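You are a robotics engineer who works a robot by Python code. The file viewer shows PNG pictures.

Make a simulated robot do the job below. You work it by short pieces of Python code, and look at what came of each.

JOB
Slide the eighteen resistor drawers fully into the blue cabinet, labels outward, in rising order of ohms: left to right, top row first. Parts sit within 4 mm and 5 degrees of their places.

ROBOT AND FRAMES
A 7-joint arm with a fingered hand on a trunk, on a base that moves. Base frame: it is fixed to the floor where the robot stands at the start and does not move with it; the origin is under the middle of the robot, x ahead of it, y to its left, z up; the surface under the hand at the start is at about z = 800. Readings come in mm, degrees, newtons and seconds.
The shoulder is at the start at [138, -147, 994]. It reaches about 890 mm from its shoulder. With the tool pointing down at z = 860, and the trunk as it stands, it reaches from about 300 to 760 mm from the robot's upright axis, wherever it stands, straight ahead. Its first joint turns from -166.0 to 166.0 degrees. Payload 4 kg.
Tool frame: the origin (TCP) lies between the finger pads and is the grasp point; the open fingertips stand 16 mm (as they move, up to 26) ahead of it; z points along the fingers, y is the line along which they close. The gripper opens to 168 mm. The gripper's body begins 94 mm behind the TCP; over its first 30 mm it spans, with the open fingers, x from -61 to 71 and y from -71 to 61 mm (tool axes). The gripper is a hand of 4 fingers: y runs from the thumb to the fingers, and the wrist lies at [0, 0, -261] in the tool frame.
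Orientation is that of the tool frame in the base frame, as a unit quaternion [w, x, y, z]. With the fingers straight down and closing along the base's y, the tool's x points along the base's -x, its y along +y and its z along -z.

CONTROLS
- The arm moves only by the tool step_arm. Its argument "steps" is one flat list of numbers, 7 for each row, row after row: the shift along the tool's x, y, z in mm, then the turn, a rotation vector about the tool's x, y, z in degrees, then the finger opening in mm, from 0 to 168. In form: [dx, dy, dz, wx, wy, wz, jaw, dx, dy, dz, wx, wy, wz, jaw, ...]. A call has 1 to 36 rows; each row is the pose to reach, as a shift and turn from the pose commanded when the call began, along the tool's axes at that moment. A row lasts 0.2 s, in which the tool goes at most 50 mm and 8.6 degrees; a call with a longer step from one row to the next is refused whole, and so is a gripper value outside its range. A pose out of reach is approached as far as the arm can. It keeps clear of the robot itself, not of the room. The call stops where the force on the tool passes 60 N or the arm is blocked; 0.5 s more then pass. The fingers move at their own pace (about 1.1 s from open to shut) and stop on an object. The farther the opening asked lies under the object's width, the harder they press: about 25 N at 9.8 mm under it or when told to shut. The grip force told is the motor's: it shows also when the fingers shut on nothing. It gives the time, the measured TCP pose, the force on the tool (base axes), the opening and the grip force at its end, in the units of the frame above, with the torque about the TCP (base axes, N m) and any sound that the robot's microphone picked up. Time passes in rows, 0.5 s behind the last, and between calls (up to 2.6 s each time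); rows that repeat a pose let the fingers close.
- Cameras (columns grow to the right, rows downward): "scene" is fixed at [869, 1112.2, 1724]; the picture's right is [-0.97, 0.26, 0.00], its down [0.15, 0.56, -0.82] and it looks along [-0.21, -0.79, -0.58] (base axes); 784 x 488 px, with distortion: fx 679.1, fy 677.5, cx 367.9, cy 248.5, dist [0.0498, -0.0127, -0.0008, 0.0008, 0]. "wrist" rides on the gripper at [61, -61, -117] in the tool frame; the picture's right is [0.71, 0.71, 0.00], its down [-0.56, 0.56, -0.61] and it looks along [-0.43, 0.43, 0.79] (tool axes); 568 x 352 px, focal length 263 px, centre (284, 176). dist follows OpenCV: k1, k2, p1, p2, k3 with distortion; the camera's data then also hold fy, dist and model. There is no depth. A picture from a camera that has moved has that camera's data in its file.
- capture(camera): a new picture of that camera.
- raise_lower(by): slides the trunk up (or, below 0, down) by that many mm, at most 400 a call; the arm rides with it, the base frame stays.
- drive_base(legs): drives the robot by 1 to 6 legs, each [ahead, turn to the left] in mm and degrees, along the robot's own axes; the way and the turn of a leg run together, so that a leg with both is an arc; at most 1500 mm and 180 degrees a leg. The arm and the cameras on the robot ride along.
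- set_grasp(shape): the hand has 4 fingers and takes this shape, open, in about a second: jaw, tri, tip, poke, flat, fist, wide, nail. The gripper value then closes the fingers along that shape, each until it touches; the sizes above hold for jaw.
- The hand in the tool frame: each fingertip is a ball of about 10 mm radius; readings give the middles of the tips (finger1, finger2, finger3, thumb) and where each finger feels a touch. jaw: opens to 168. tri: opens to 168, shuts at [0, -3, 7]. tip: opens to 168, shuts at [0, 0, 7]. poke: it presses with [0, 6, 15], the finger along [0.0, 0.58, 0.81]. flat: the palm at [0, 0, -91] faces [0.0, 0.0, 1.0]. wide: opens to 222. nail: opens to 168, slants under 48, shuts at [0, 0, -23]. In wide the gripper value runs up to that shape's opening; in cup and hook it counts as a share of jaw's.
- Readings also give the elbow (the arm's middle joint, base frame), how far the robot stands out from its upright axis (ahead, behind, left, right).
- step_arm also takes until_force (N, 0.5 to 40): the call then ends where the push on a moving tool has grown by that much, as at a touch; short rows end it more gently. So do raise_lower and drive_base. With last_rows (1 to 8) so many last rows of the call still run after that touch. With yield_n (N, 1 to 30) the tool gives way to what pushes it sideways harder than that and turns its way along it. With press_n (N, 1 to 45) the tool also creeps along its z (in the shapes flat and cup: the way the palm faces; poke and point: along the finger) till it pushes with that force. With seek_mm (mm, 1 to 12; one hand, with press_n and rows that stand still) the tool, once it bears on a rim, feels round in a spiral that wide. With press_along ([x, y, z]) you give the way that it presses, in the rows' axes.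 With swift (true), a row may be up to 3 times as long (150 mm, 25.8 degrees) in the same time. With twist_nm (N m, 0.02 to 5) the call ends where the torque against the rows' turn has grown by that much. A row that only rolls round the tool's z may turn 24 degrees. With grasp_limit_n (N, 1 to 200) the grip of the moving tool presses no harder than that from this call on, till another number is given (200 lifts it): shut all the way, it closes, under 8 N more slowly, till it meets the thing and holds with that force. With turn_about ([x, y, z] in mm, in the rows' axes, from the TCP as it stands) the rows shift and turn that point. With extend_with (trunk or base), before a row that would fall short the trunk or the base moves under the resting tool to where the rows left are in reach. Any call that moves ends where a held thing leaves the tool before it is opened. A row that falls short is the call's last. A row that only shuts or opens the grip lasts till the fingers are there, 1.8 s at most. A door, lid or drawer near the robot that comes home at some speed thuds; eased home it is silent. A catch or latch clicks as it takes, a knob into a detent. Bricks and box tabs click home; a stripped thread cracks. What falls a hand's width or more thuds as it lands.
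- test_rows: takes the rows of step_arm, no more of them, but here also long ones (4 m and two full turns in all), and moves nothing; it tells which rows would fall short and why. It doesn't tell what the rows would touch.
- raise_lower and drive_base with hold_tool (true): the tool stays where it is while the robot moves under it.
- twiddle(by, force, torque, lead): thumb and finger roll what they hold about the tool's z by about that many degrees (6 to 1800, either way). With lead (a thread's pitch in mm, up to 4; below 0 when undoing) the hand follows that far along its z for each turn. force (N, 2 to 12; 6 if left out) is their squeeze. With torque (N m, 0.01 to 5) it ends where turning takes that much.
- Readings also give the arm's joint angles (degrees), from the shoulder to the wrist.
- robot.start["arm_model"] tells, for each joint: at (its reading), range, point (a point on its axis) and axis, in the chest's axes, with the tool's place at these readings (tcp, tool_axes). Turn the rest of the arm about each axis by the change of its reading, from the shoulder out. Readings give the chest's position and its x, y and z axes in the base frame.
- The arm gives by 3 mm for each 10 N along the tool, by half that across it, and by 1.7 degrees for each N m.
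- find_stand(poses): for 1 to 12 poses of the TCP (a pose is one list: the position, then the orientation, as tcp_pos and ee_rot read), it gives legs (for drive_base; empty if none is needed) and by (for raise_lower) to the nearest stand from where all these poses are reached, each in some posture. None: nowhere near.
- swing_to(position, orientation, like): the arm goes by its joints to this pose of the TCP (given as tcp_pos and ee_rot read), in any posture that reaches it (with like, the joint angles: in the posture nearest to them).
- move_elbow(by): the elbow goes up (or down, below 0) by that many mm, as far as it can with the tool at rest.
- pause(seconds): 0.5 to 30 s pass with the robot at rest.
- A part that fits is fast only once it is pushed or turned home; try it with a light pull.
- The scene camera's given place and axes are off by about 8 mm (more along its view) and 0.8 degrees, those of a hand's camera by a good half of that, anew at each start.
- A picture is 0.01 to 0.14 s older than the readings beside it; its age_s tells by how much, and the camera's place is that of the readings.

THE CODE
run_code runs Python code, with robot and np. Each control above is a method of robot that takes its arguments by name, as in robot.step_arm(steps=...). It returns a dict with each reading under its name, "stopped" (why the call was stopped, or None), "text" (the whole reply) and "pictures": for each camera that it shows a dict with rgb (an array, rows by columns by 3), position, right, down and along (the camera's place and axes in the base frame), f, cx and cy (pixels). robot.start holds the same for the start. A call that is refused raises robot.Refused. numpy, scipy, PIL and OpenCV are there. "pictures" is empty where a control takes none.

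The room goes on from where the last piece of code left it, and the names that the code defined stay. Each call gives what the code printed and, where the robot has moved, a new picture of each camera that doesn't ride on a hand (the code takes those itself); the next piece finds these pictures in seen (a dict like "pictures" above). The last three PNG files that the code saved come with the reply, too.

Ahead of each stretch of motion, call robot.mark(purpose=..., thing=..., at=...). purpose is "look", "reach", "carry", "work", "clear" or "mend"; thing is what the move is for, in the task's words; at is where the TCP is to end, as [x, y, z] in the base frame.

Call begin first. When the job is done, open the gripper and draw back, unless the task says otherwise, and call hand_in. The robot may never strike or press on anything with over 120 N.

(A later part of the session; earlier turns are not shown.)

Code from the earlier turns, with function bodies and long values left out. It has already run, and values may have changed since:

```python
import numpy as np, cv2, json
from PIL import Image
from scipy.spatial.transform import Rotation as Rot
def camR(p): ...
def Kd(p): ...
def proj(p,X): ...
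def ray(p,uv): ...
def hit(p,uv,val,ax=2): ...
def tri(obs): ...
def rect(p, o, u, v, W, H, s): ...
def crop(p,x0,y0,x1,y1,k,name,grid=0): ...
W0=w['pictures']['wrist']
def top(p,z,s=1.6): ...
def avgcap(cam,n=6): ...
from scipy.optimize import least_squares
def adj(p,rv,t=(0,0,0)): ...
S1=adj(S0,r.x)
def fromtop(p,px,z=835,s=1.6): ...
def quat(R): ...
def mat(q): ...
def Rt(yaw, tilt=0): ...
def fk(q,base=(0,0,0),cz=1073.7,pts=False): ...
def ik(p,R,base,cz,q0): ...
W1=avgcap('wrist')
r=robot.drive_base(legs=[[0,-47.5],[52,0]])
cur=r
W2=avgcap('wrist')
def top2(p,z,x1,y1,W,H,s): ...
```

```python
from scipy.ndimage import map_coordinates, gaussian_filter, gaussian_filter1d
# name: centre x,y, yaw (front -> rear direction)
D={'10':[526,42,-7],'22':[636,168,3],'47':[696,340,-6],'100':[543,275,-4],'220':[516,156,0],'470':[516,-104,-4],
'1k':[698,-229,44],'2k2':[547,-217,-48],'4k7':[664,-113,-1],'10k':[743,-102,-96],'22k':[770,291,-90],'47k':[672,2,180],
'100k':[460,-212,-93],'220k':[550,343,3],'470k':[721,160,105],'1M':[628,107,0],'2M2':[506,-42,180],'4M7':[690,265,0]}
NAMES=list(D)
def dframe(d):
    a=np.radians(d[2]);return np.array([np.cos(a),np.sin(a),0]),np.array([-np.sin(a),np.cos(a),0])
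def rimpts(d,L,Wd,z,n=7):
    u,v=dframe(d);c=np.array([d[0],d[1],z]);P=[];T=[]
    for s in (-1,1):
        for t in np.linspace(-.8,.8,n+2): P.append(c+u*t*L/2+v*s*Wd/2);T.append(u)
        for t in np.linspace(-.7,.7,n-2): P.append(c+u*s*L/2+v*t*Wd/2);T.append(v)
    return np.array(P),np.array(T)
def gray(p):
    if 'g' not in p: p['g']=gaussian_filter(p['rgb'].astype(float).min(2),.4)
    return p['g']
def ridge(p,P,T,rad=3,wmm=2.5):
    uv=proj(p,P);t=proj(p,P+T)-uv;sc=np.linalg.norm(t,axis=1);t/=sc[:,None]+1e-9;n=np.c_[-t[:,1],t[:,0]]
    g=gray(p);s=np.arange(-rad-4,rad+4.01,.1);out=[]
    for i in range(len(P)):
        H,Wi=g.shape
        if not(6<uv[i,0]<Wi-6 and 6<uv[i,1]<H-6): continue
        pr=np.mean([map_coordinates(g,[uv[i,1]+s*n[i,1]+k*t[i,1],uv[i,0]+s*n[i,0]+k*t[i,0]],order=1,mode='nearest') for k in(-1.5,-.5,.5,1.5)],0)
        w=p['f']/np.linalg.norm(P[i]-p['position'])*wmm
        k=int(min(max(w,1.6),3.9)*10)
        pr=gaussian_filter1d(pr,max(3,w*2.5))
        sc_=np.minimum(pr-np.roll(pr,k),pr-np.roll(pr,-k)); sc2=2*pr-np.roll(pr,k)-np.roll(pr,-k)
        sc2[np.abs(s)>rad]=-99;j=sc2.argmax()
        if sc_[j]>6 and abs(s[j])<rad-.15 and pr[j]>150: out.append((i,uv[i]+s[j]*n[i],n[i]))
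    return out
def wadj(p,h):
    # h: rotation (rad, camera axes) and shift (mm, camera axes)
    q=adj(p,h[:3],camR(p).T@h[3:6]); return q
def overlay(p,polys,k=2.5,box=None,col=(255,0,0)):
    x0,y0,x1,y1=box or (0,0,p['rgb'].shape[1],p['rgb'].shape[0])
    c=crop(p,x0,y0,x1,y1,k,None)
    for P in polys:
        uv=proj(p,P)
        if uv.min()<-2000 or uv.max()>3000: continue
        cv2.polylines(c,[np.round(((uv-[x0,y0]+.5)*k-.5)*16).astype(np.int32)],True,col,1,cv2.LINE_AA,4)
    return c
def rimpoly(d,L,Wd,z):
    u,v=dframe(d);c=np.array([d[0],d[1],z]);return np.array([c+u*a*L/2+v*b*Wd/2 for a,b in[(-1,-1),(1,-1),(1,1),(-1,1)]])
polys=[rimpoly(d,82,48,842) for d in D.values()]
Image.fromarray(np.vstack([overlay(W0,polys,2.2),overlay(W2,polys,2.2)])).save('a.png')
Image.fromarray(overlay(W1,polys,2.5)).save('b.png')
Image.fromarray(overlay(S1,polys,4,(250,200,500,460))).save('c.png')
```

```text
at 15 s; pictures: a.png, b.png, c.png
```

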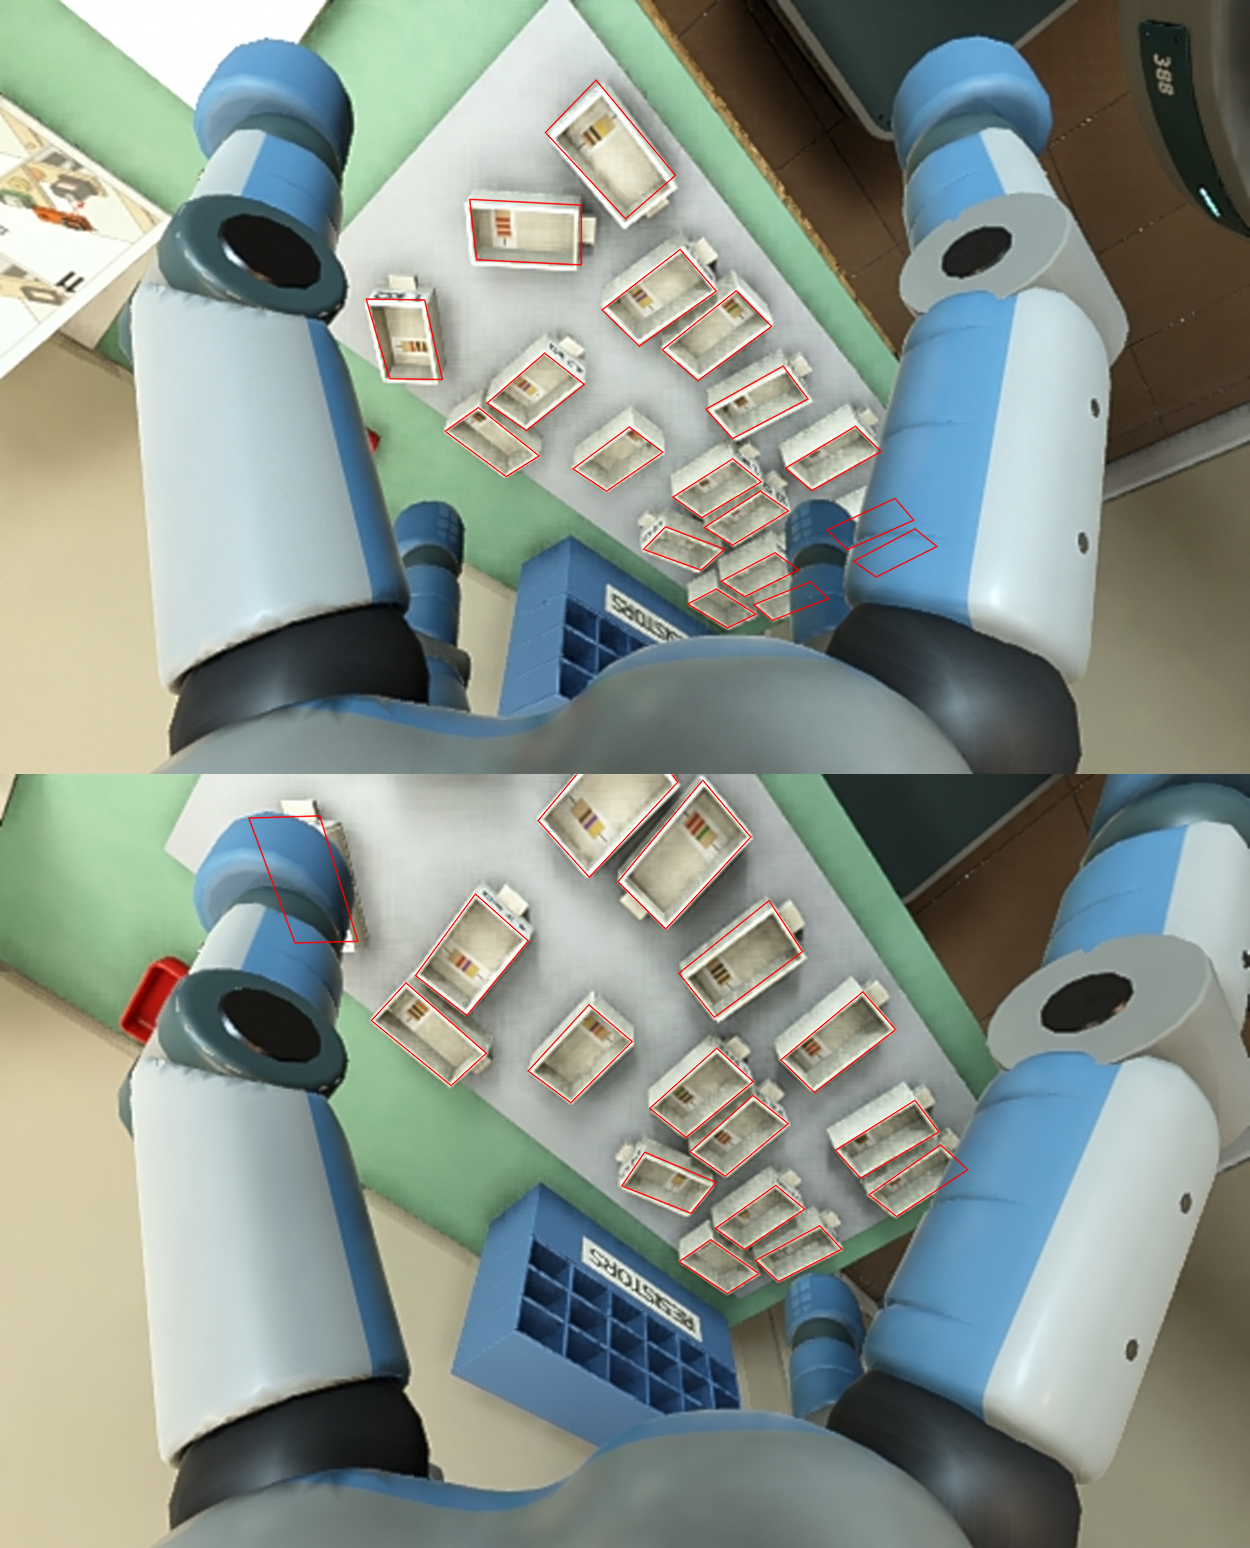

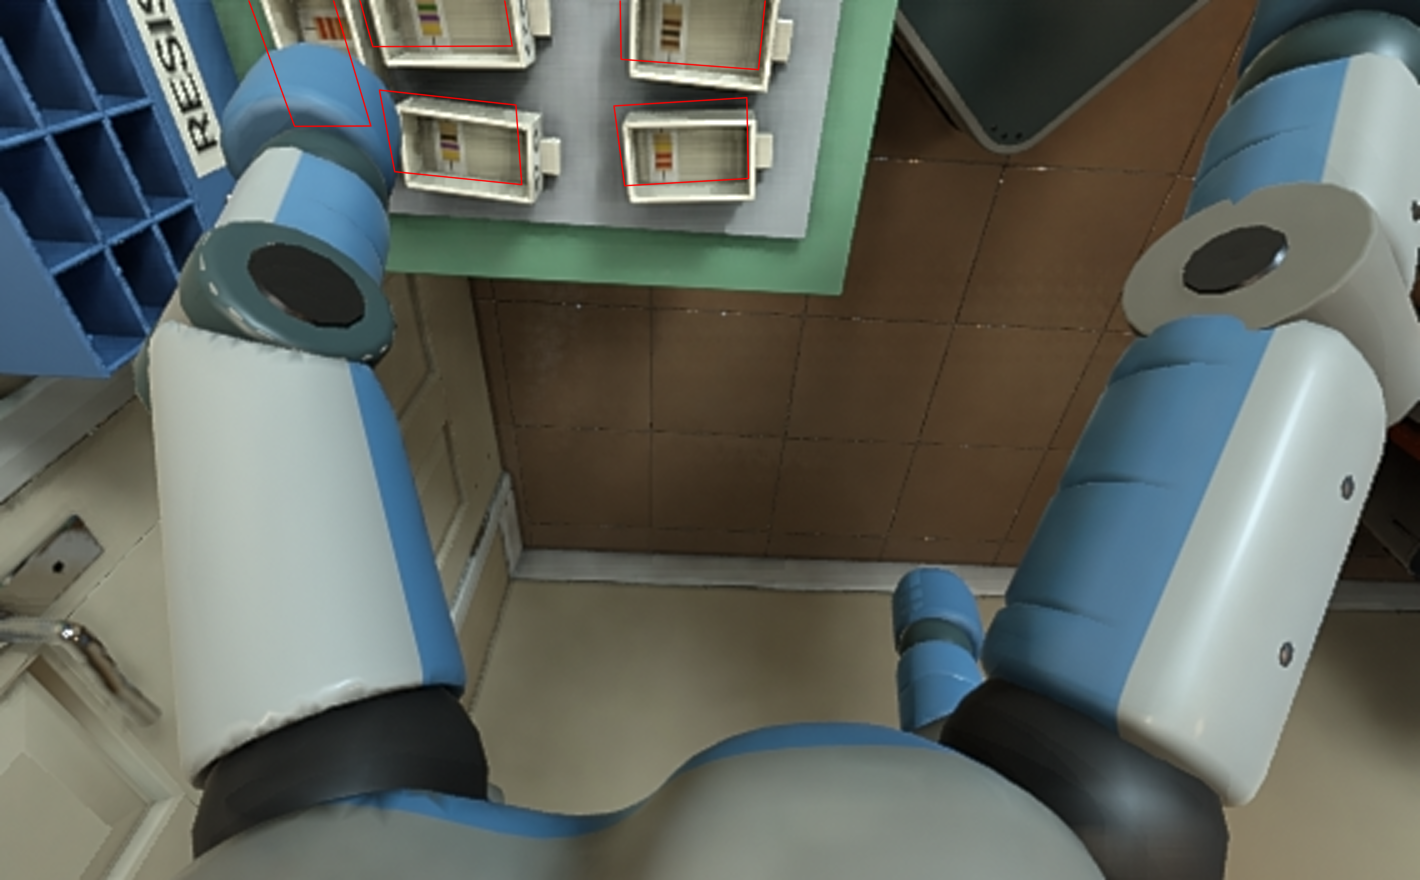

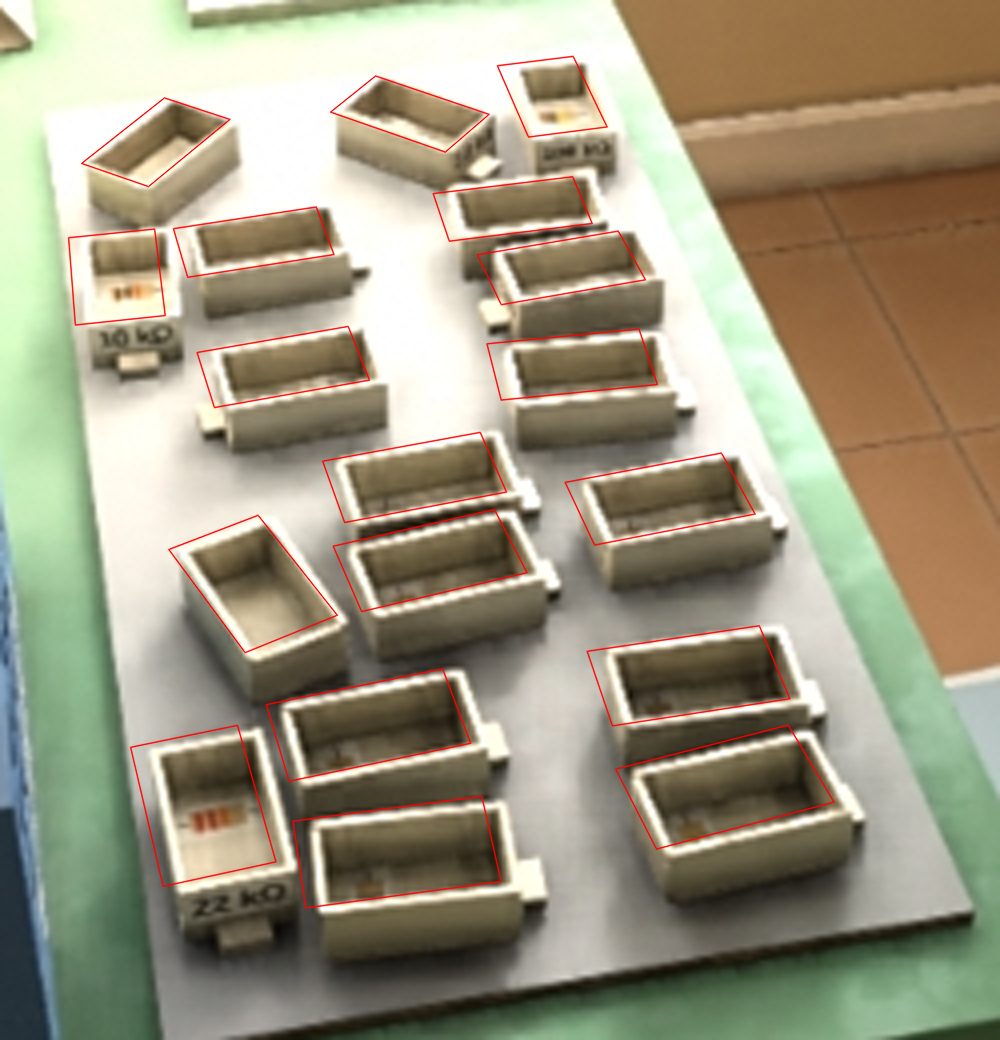

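```python
class M: pass
M.h=np.zeros(6); M.s=np.zeros(6); M.dim=np.array([82.,48.,842.]); M.D={k:np.array(v,float) for k,v in D.items()}
VIEWS=[dict(p=W0,w=1,vis=[k for k in NAMES if k not in('100','220k','47','4M7')]),
       dict(p=W2,w=1,vis=[k for k in NAMES if k not in('1k','2k2','100k')]),
       dict(p=W1,w=1,vis=['47','220k','100','4M7']),
       dict(p=S1,w=0,vis=NAMES)]
for v in VIEWS: v['e']=np.zeros(6); v['man']=[]
# manual corners: (name, corner index, uv)
def c6(x,y): return ((x+.5)/6-.5+90,(y+.5)/6-.5)
VIEWS[2]['man']=[('220k',0,c6(1265,294)),('220k',1,c6(962,297)),('220k',2,c6(976,482)),('220k',3,c6(1264,475)),('47',0,c6(733,305)),('47',1,c6(420,262)),('47',2,c6(440,443)),('47',3,c6(733,482)),('100',2,c6(977,177)),('100',3,c6(1295,211)),('4M7',2,c6(392,152)),('4M7',3,c6(718,157))]
def c4(x,y): return ((x+.5)/4-.5+250,(y+.5)/4-.5+200)
VIEWS[3]['man']=[('22k',0,c4(290,868)),('22k',1,c4(258,733)),('22k',2,c4(152,750)),('22k',3,c4(181,886))]
def vcam(v,h=None,s=None,e=None):
    q=wadj(v['p'],(M.h if h is None else h) if v['w'] else (M.s if s is None else s))
    e=v['e'] if e is None else e
    if v['w']: q=wadj(q,e)
    gray(v['p']); q['g']=v['p']['g']; return q
for n,i,uv in VIEWS[3]['man']+VIEWS[2]['man'][:4]: print(n,i,np.round(uv),proj(S1 if n=='22k' else W1,rimpoly(D[n],82,48,842)[i]).round())
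```

```text
22k 0 [322. 417.] [318. 415.]
22k 1 [314. 383.] [309. 381.]
22k 2 [288. 387.] [282. 386.]
22k 3 [295. 421.] [290. 421.]
220k 0 [300.  49.] [298.  39.]
220k 1 [250.  49.] [245.  42.]
220k 2 [252.  80.] [249.  74.]
220k 3 [300.  79.] [299.  71.]
at 15 s; pictures: none, as the robot has not moved
```

```python
def ba(rad,man=False,names=None,verbose=True,sig_e=(0.001,0.7)):
    names=names or NAMES
    obs=[]
    for vi,v in enumerate(VIEWS):
        q=vcam(v)
        ob=[]
        if not(man and v['man']):
          for k in v['vis']:
            P,T=rimpts(M.D[k],*M.dim)
            for i,uv,n in ridge(q,P,T,rad*v.get('k',1)):
                if v.get('mask') is not None and v['mask'][int(uv[1]),int(uv[0])]: continue
                ob.append((NAMES.index(k),i,*uv,*n))
        obs.append(np.array(ob).reshape(-1,6))
    nv=len(VIEWS)
    x0=np.r_[M.h,M.s,M.dim,np.concatenate([M.D[k] for k in NAMES]),np.concatenate([v['e'] for v in VIEWS])]
    def f(x,split=False):
        Ds=x[15:69].reshape(18,3);E=x[69:].reshape(nv,6)
        PP=np.array([rimpts(d,*x[12:15])[0] for d in Ds]);res=[]
        for v,ob,e in zip(VIEWS,obs,E):
            q=vcam(v,x[:6],x[6:12],e)
            r=((proj(q,PP[ob[:,0].astype(int),ob[:,1].astype(int)])-ob[:,2:4])*ob[:,4:6]).sum(1)/.3 if len(ob) else np.zeros(0)
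            r=np.sign(r)*np.sqrt(np.log1p(r*r/2)*2)*.5
            if man: r=np.r_[r,np.ravel([proj(q,rimpoly(Ds[NAMES.index(n)],*x[12:15])[i])-uv for n,i,uv in v['man']])*2]
            res.append(r)
        if split: return res
        return np.r_[np.concatenate(res),x[:3]/.008,x[3:6]/4,x[6:9]/.012,x[9:12]/9,(E[:,:3]/sig_e[0]).ravel(),(E[:,3:]/sig_e[1]).ravel(),(x[15:69]-x0[15:69])*.01]
    r=least_squares(f,x0,x_scale='jac',max_nfev=15);x=r.x
    M.h,M.s,M.dim=x[:6],x[6:12],x[12:15]
    for i,k in enumerate(NAMES): M.D[k]=x[15+3*i:18+3*i]
    for i,v in enumerate(VIEWS): v['e']=x[69+6*i:75+6*i]
    if verbose:
        sd=np.sqrt(np.diag(np.linalg.inv(r.jac.T@r.jac)))
        print('h',np.degrees(M.h[:3]).round(2),M.h[3:].round(1),'sd',sd[3:6].round(1),'s',np.degrees(M.s[:3]).round(2),M.s[3:].round(1),'dim',M.dim.round(1),sd[12:15].round(1),[(len(a),round(float(np.median(np.abs(a)))*.6,2)) for a in f(x,True)])
ba(3,True);ba(3);ba(2);ba(1.5)
for v in VIEWS: print(np.degrees(v['e'][:3]).round(2),v['e'][3:].round(1))
print({k:v.round(1).tolist() for k,v in M.D.items()})
polys=[rimpoly(d,*M.dim) for d in M.D.values()]
Image.fromarray(np.vstack([overlay(vcam(VIEWS[0]),polys,3,(100,0,480,290)),overlay(vcam(VIEWS[1]),polys,3,(100,0,480,240))])).save('a.png')
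Image.fromarray(overlay(vcam(VIEWS[2]),polys,4,(80,0,350,100))).save('b.png')
Image.fromarray(overlay(vcam(VIEWS[3]),polys,4,(250,200,500,460))).save('c.png')
```

```text
h [-0.45 -0.18 -0.1 ] [ 0.7 -4.2 -2.9] sd [2.6 3.1 3.4] s [-0.03  0.14  0.33] [-0.4  3.7 -6.7] dim [ 82.   47.2 831.7] [0.4 0.2 4.4] [(350, 0.08), (363, 0.07), (24, 0.19), (8, 0.21)]
h [-0.38 -0.19 -0.19] [-0.3 -5.9 -2.3] sd [2.3 2.8 3.2] s [ 0.57  0.53 -0.38] [10.7 -7.  -6.3] dim [ 82.1  47.1 830.8] [0.3 0.2 4.2] [(368, 0.08), (374, 0.07), (79, 0.08), (372, 0.08)]
h [-0.38 -0.2  -0.2 ] [-0.4 -5.9 -2.2] sd [2.3 2.8 3.2] s [ 0.58  0.53 -0.4 ] [10.8 -7.2 -6.4] dim [ 82.1  47.1 830.7] [0.3 0.2 4.2] [(368, 0.1), (375, 0.09), (80, 0.09), (385, 0.09)]
h [-0.38 -0.2  -0.2 ] [-0.4 -5.9 -2.2] sd [2.3 2.8 3.2] s [ 0.59  0.53 -0.4 ] [10.9 -7.4 -6.4] dim [ 82.1  47.1 830.7] [0.3 0.2 4.2] [(368, 0.1), (376, 0.09), (80, 0.1), (384, 0.09)]
[-0.03 -0.   -0.  ] [ 0.  -0.3  0.4]
[ 0.03 -0.02  0.01] [ 0.2  0.1 -0.2]
[-0.01  0.02 -0.01] [-0.2 -0.  -0.3]
[0. 0. 0.] [0. 0. 0.]
{'10': [519.9, 46.4, -8.0], '22': [631.1, 169.9, 2.4], '47': [691.1, 343.0, -8.0], '100': [535.9, 276.8, -5.9], '220': [509.0, 155.9, -1.1], '470': [509.2, -107.4, -6.1], '1k': [700.3, -233.4, 40.8], '2k2': [548.0, -220.9, -48.8], '4k7': [658.7, -118.2, -1.2], '10k': [740.2, -106.1, -96.6], '22k': [765.7, 292.7, -91.4], '47k': [666.9, 0.7, 179.1], '100k': [457.4, -210.2, -96.2], '220k': [544.6, 347.6, 0.7], '470k': [720.7, 160.2, 102.9], '1M': [623.3, 106.6, -1.1], '2M2': [497.9, -44.4, 179.6], '4M7': [685.6, 266.0, -0.9]}
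at 15 s; pictures: a.png, b.png, c.png
```

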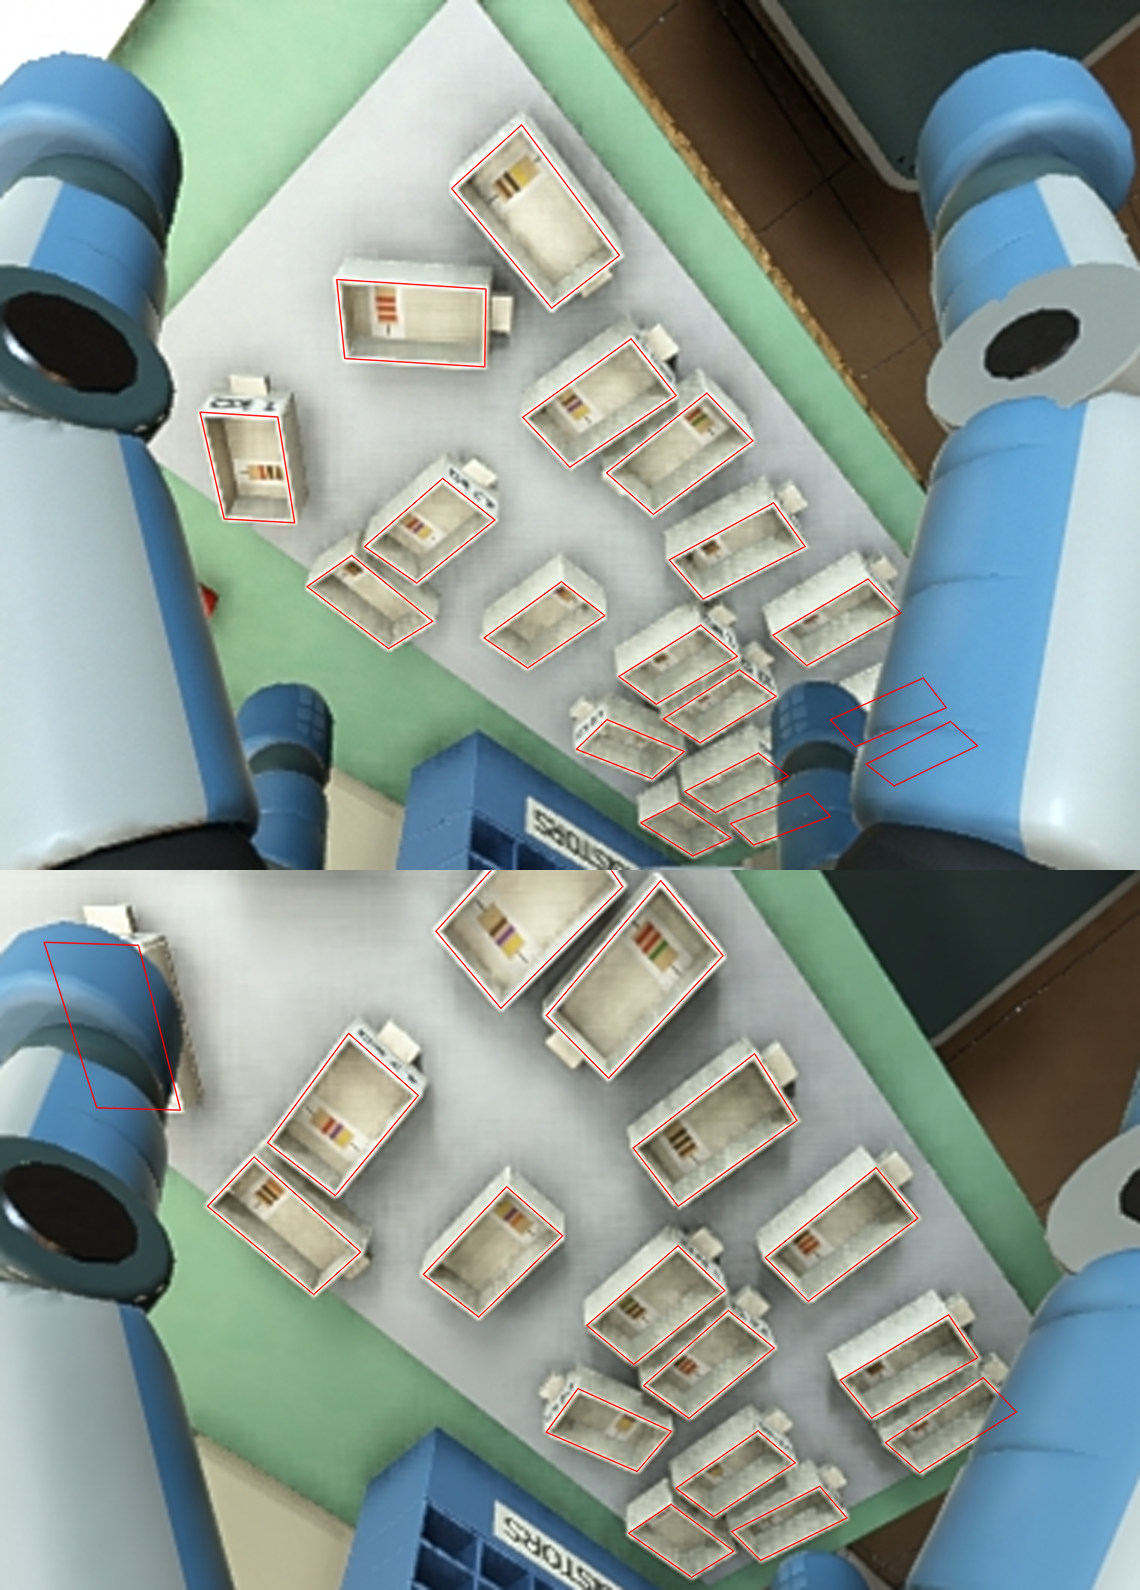

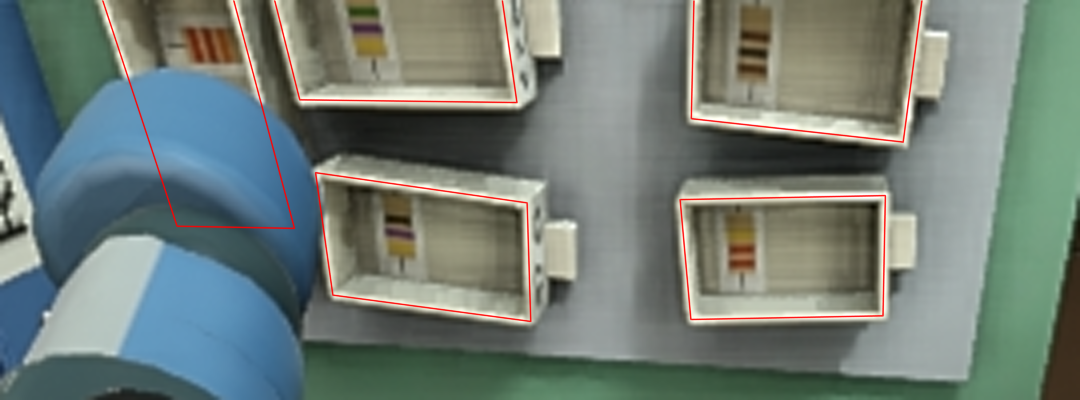

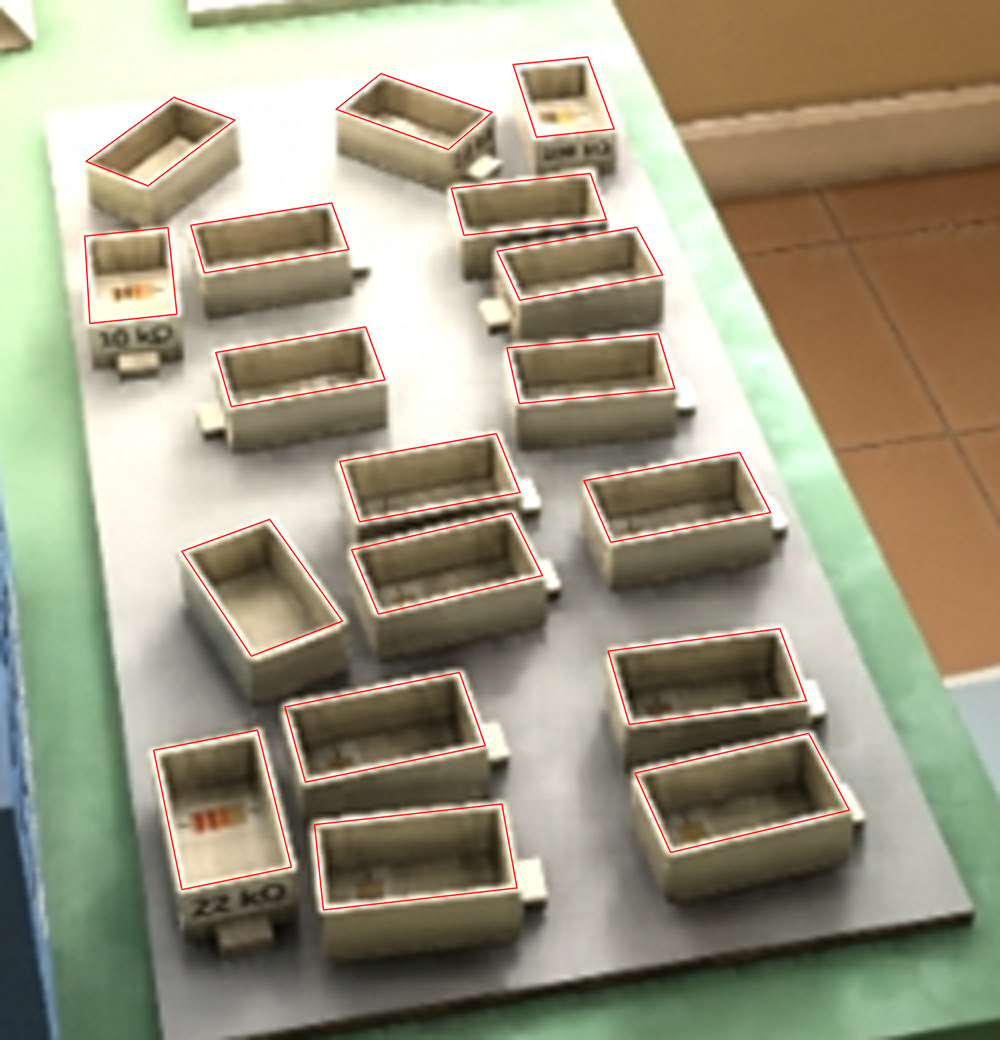

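```python
crop(W2,200,180,345,310,9,'a.png',10)
crop(W1,0,0,100,160,8,'b.png',10);
```

```text
at 15 s; pictures: a.png, b.png
```

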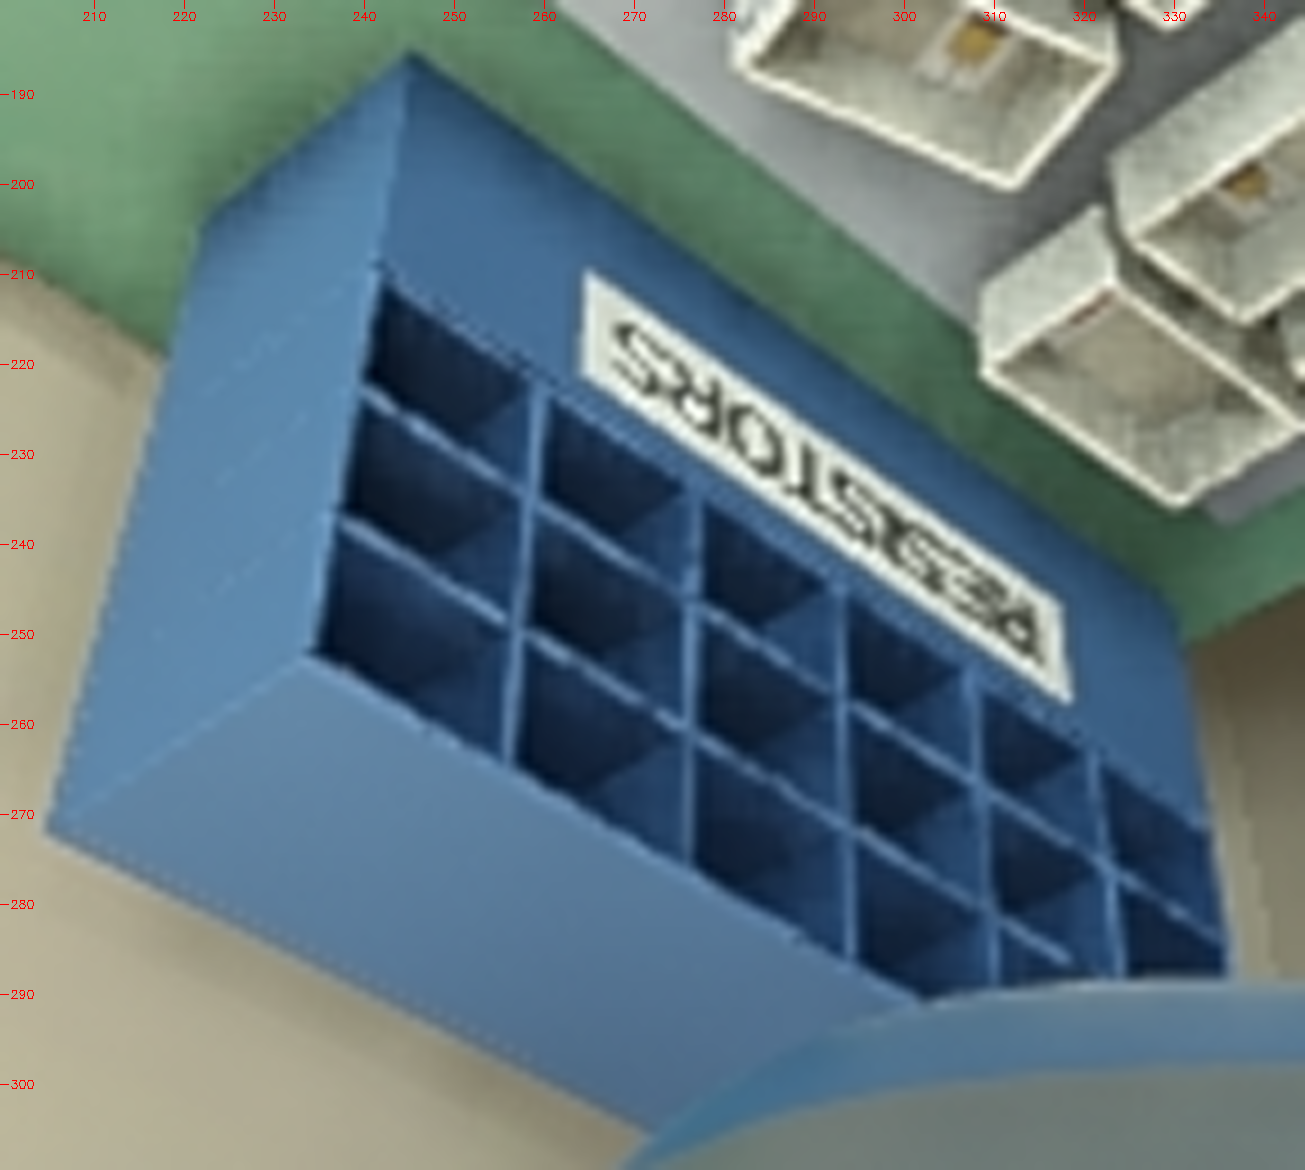

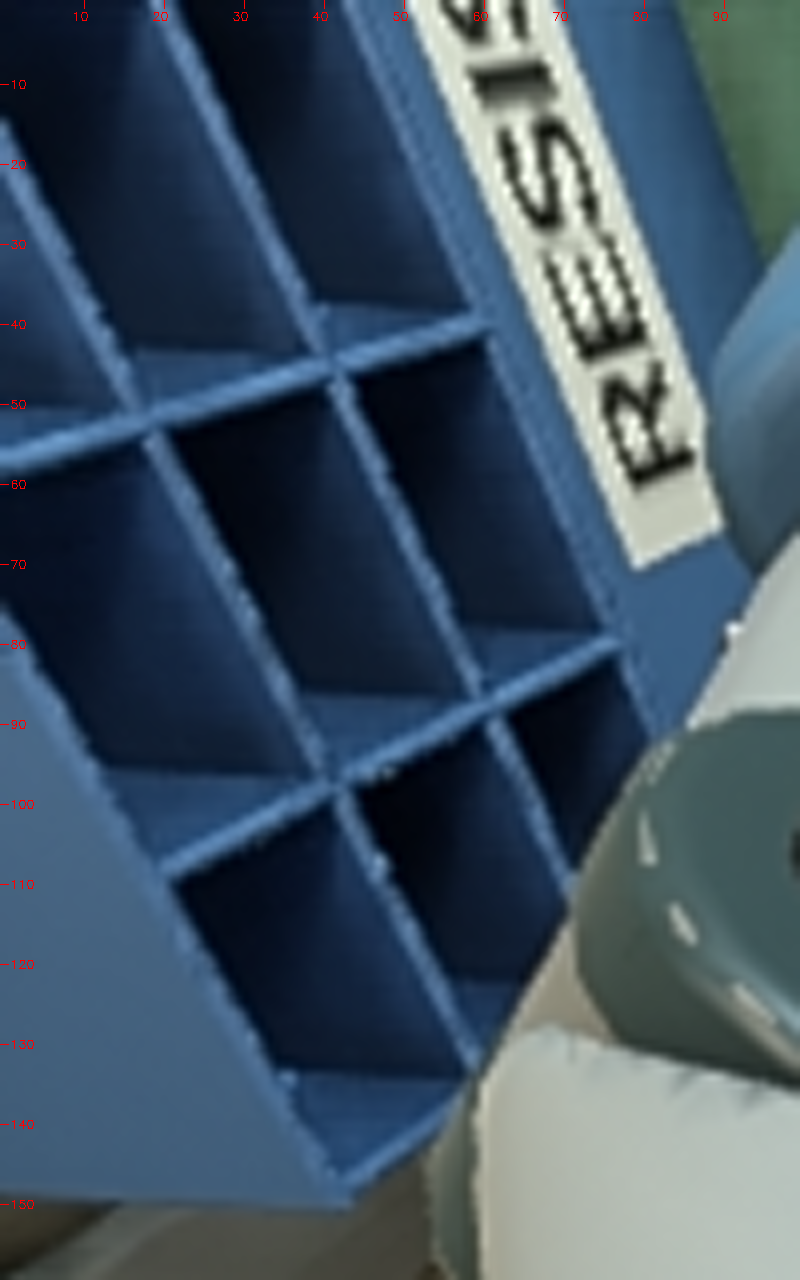

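```python
def cc(x,y,k,x0,y0): return np.array([(x+.5)/k-.5+x0,(y+.5)/k-.5+y0])
# cabinet: centre of front x,y ; z of shelf 1 centre ; yaw ; col pitch ; row pitch
def cabframe(c):
    a=np.radians(c[3]);return np.array([np.cos(a),np.sin(a),0]),np.array([-np.sin(a),np.cos(a),0])
def node(c,i,j,dep=0):
    u,v=cabframe(c);return np.array([c[0],c[1],c[2]-(j-1)*c[5]])+v*(3-i)*c[4]+u*dep
cobs=[(1,i,j,cc(x,y,9,200,180)) for i,j,x,y in [(5,1,517,627),(5,2,531,499),(4,1,688,733),(4,2,693,603),(3,1,846,832),(3,2,842,698),(2,1,991,923),(2,2,981,786),(1,2,1107,866)]]
cobs+=[(2,i,j,cc(x,y,8,0,0)) for i,j,x,y in [(1,1,333,786),(1,2,486,707),(2,1,146,423),(2,2,332,370)]]
cobs+=[(0,i,j,cc(x,y,9,215,230)) for i,j,x,y in [(5,2,510,567),(5,1,508,707)]]
r=least_squares(lambda c:np.ravel([proj(vcam(VIEWS[v]),node(c,i,j))-uv for v,i,j,uv in cobs]),[840,250,945,-3,55,41])
M.c=r.x;print(r.x.round(2),r.fun.round(1))
def cabpolys(c,t=1.5):
    u,v=cabframe(c);z=np.array([0,0,1.])
    return [np.array([node(c,i,j)-v*t-z*t,node(c,i+1,j)+v*t-z*t,node(c,i+1,j+1)+v*t+z*t,node(c,i,j+1)-v*t+z*t]) for i in range(6) for j in range(3)]
Image.fromarray(overlay(vcam(VIEWS[1]),cabpolys(M.c),9,(200,180,345,310))).save('a.png')
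Image.fromarray(overlay(vcam(VIEWS[2]),cabpolys(M.c),8,(0,0,100,160))).save('b.png')
print(tri([(vcam(VIEWS[0]),(258.5,242.5)),(vcam(VIEWS[1]),cc(411,52,9,200,180))]))
print(tri([(vcam(VIEWS[0]),(253,315)),(vcam(VIEWS[1]),cc(303,656,9,200,180)),(vcam(VIEWS[3]),(240.5,266.3))]))
print(tri([(vcam(VIEWS[1]),cc(45,830,9,200,180)),(vcam(VIEWS[3]),(191,272))]))
print(tri([(vcam(VIEWS[2]),cc(352,1205,8,0,0)),(vcam(VIEWS[3]),(252.5,401))]))
```

```text
[844.23 246.12 949.82  -3.34  55.45  38.22] [ 0.3  0.5  0.1  0.1  0.4  0.1  0.1  0.   0.3 -0.4  0.2 -0.   0.2 -0.9
  0.1 -0.1  0.3  0.  -0.1  0.2  0.2  0.1 -0.6  0.1 -0.3 -0.2 -0.2 -0.2
 -0.5 -0.6]
(array([837.02536775,  80.25360459, 786.81377652]), [array([ 0., -0.]), array([-0.1,  0. ])])
(array([833.117941  ,  78.64021775, 987.15242989]), [array([-0.5,  0.1]), array([0.3, 0.1]), array([0.2, 0.2])])
(array([922.04795652,  71.86078116, 988.30707817]), [array([-0.2,  0.2]), array([0.1, 0.2])])
(array([853.89424685, 413.90394428, 986.91495047]), [array([-0.8, -0.1]), array([0.4, 0.3])])
at 15 s; pictures: a.png, b.png
```

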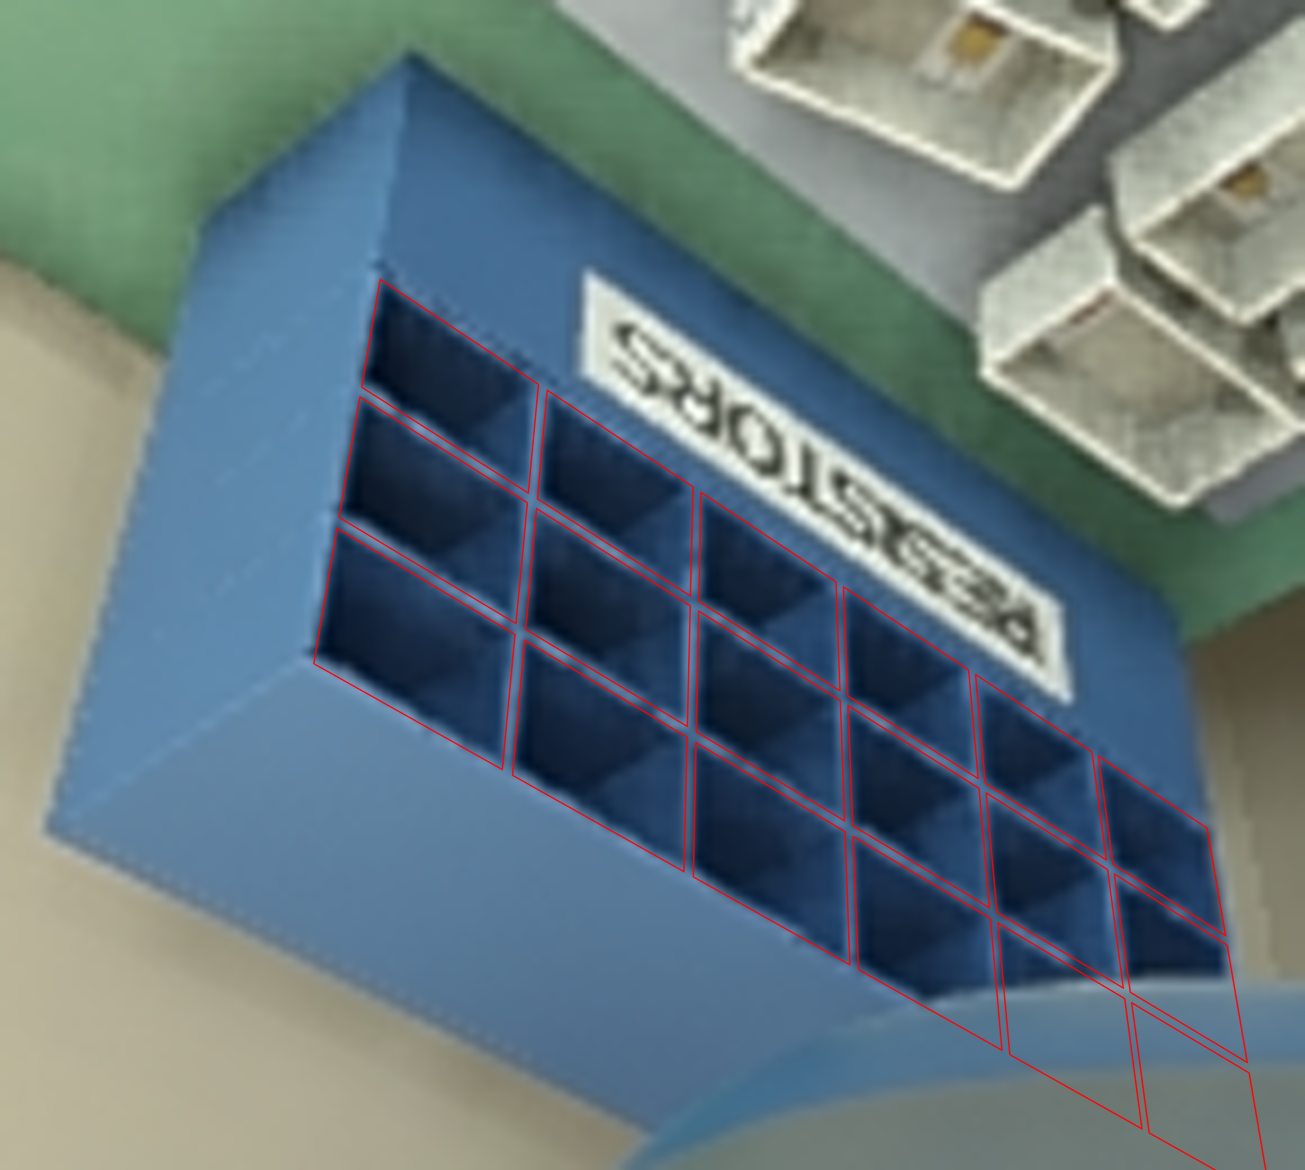

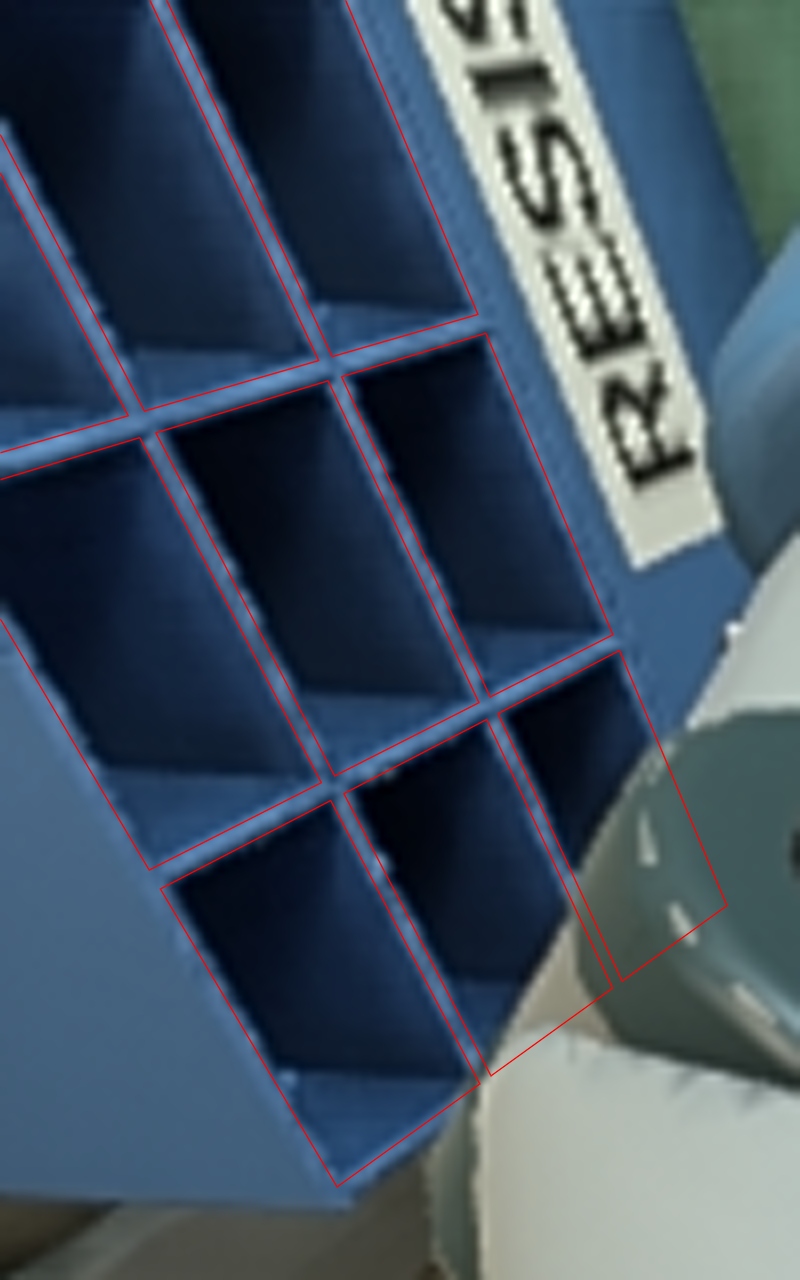

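```python
for p,t,q in [(W0,[429.1,-229.3,1146.7],[0,0,1,0]),(W1,[532.9,320.4,1173.1],[-0.001,-0.381,0.925,0]),(W2,[536.8,-68.9,1173.8],[0,0.022,1,0])]:
    R=mat(q);print((R.T@(p['position']-t)).round(2),(camR(p)@R).round(4).tolist())
print(cur['ee_rot'],cur['tcp_pos'])
def Rp(s):
    return Rt(s[3],s[4])@Rot.from_rotvec([0,np.radians(s[5]),0]).as_matrix()
def params(pos,R,yaw0=0):
    r=least_squares(lambda a:Rot.from_matrix(Rp([0,0,0,*a])@R.T).as_rotvec(),[yaw0,0,0]);return np.r_[pos,r.x]
# state: x,y,z,yaw,tilt,roll,gap
M.cmd=np.r_[params(cur['tcp_pos'],mat(cur['ee_rot']),88),168.]
print(M.cmd)
def plan(start,wps,sm=3,vr=7.8):
    # wps: (state, mm per row[, min rows]); corners rounded by a moving mean over sm rows
    S=[np.array(start,float)];T=[0.]
    for w in wps:
        s=np.array(w[0],float);d=s-S[-1]
        ang=np.linalg.norm(d[3:6])
        T.append(T[-1]+max(np.linalg.norm(d[:3])/w[1],ang/vr,w[2] if len(w)>2 else 0,1e-3));S.append(s)
    S=np.array(S);T=np.array(T);w=sm-1
    n=int(np.ceil(T[-1]+w-1e-6));T=T*(n-w)/T[-1]
    out=[]
    for k in range(1,n+1):
        ts=k-np.linspace(0,w,21)
        out.append([np.interp(ts,T,S[:,j]).mean() for j in range(7)])
    return np.array(out)
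def rows_of(states,c=None):
    c=M.cmd if c is None else c;R0=Rp(c);rows=[];prev=np.zeros(3)
    for s in states:
        rv=Rot.from_matrix(R0.T@Rp(s)).as_rotvec()
        n=np.linalg.norm(rv)
        if n>2.5:
            alt=rv*(1-2*np.pi/n)
            if np.linalg.norm(alt-prev)<np.linalg.norm(rv-prev): rv=alt
        prev=rv
        rows+= [*(R0.T@(s[:3]-c[:3])),*np.degrees(rv),float(np.clip(s[6],0,168))]
    return [round(float(x),3) for x in rows]
LOG=[]
def run(states,quiet=False,**kw):
    global cur
    states=np.array(states)
    for i in range(0,len(states),36):
        ch=states[i:i+36]
        cur=robot.step_arm(steps=rows_of(ch),**kw)
        m=params(cur['tcp_pos'],mat(cur['ee_rot']),ch[-1][3])
        if cur['stopped']:
            print('STOP',cur['text']); M.cmd=np.r_[m,ch[-1][6]]; return cur
        M.cmd=ch[-1].copy();LOG.append((M.cmd.copy(),m,cur['joint angles']))
    extra=[l for l in cur['text'].split('\n') if l.split(':')[0] not in('t','tcp_pos','ee_rot','ft_force','wrist_torque','finger_gap','finger_force','shape','fingertips','joint angles','elbow','trunk travel left (down, up)','robot x, y, heading','stands out','chest position','chest axes','stops so far')]
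    if not quiet: print('t',cur['t'],'n',len(states),'cmd',M.cmd.round(1),'err',(m-M.cmd[:6]).round(1),'F',cur['ft_force'],'gap',cur['finger_gap'],cur['finger_force'],'q',np.round(cur['joint angles']).astype(int).tolist(),extra)
    return cur
def test(states,c=None):
    st=np.array(states); st=st[np.unique(np.linspace(0,len(st)-1,min(36,len(st))).round().astype(int))]
    return robot.test_rows(steps=rows_of(st,c))['text']
def grasp_of(k):
    d=M.D[k];u,v=dframe(d);return np.r_[d[:2]-u[:2]*M.dim[0]/2,M.dim[2],d[2],0,0]
g=grasp_of('10');print(g)
A1=np.array([495,10,1010,35,0,0,60]);A2=np.r_[g[:2],g[2]+55,g[3:],26]
P=plan(M.cmd,[(A1,42),(A2,35)]);print(len(P),test(P))
```

```text
[  60.9  -60.1 -114.6] [[0.7077, 0.7065, 0.0011], [-0.5565, 0.5584, -0.6152], [-0.4354, 0.4347, 0.7884]]
[  60.72  -59.48 -115.93] [[0.7072, 0.7071, 0.0016], [-0.5566, 0.5581, -0.6153], [-0.436, 0.4342, 0.7882]]
[  61.24  -59.45 -115.5 ] [[0.7075, 0.7067, 0.001], [-0.5574, 0.5589, -0.6139], [-0.4344, 0.4338, 0.7893]]
[0.0, 0.022, 1.0, 0.0] [536.8, -68.9, 1173.8]
[ 536.8         -68.9        1173.8          87.47939231    0.
    0.          168.        ]
[479.29572319  52.05626191 830.7282523   -7.97895212   0.
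   0.        ]
15 every row is in reach
fingertips at the last pose, as now bent (base frame): [[497.0, 175.0, 899.0], [572.0, 40.0, 879.0], [463.0, -70.0, 899.0], [388.0, 65.0, 879.0]]
at 15 s; pictures: scene
```

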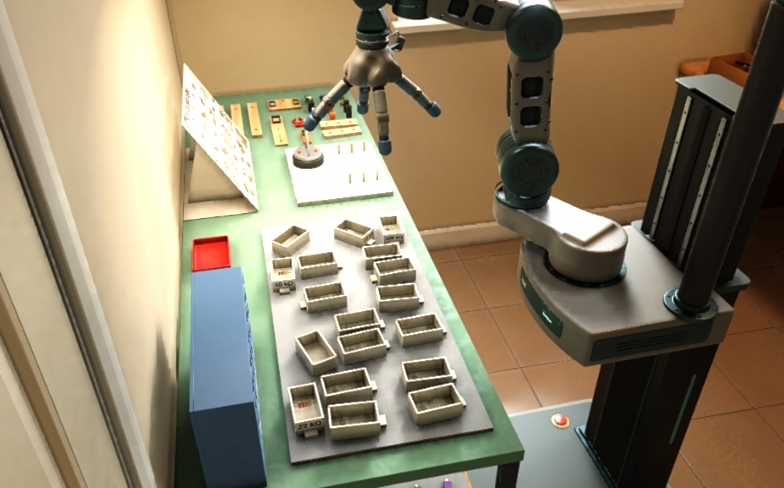

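```python
robot.mark(purpose='reach',thing='10 ohm drawer',at=[479,52,831])
A1=np.array([485,35,1010,50,0,0,150])
run(plan(M.cmd,[(A1,40)]))
W3=avgcap('wrist'); crop(W3,0,0,568,352,2.5,'a.png'); print(cur['fingertips'])
Image.fromarray(crop(W3,150,40,430,300,5,None)[::-1,::-1]).save('b.png')
```

```text
t 17.3 n 8 cmd [ 485.   35. 1010.   50.    0.    0.  150.] err [-0.1  0.9 -0.7  0.   0.1 -0.1] F [-0.5, 0.0, -0.6] gap 150.0 0.0 q [54, -56, -21, 136, 0, 65, -51] ["joints allow a turn about the tool's z of: [130.0, -120.0]"]
[[123.3, -0.2, -12.3], [-0.9, 83.1, 6.8], [-122.9, -0.1, -12.7], [1.0, -84.4, 6.8]]
at 17 s; pictures: scene, a.png, b.png
```

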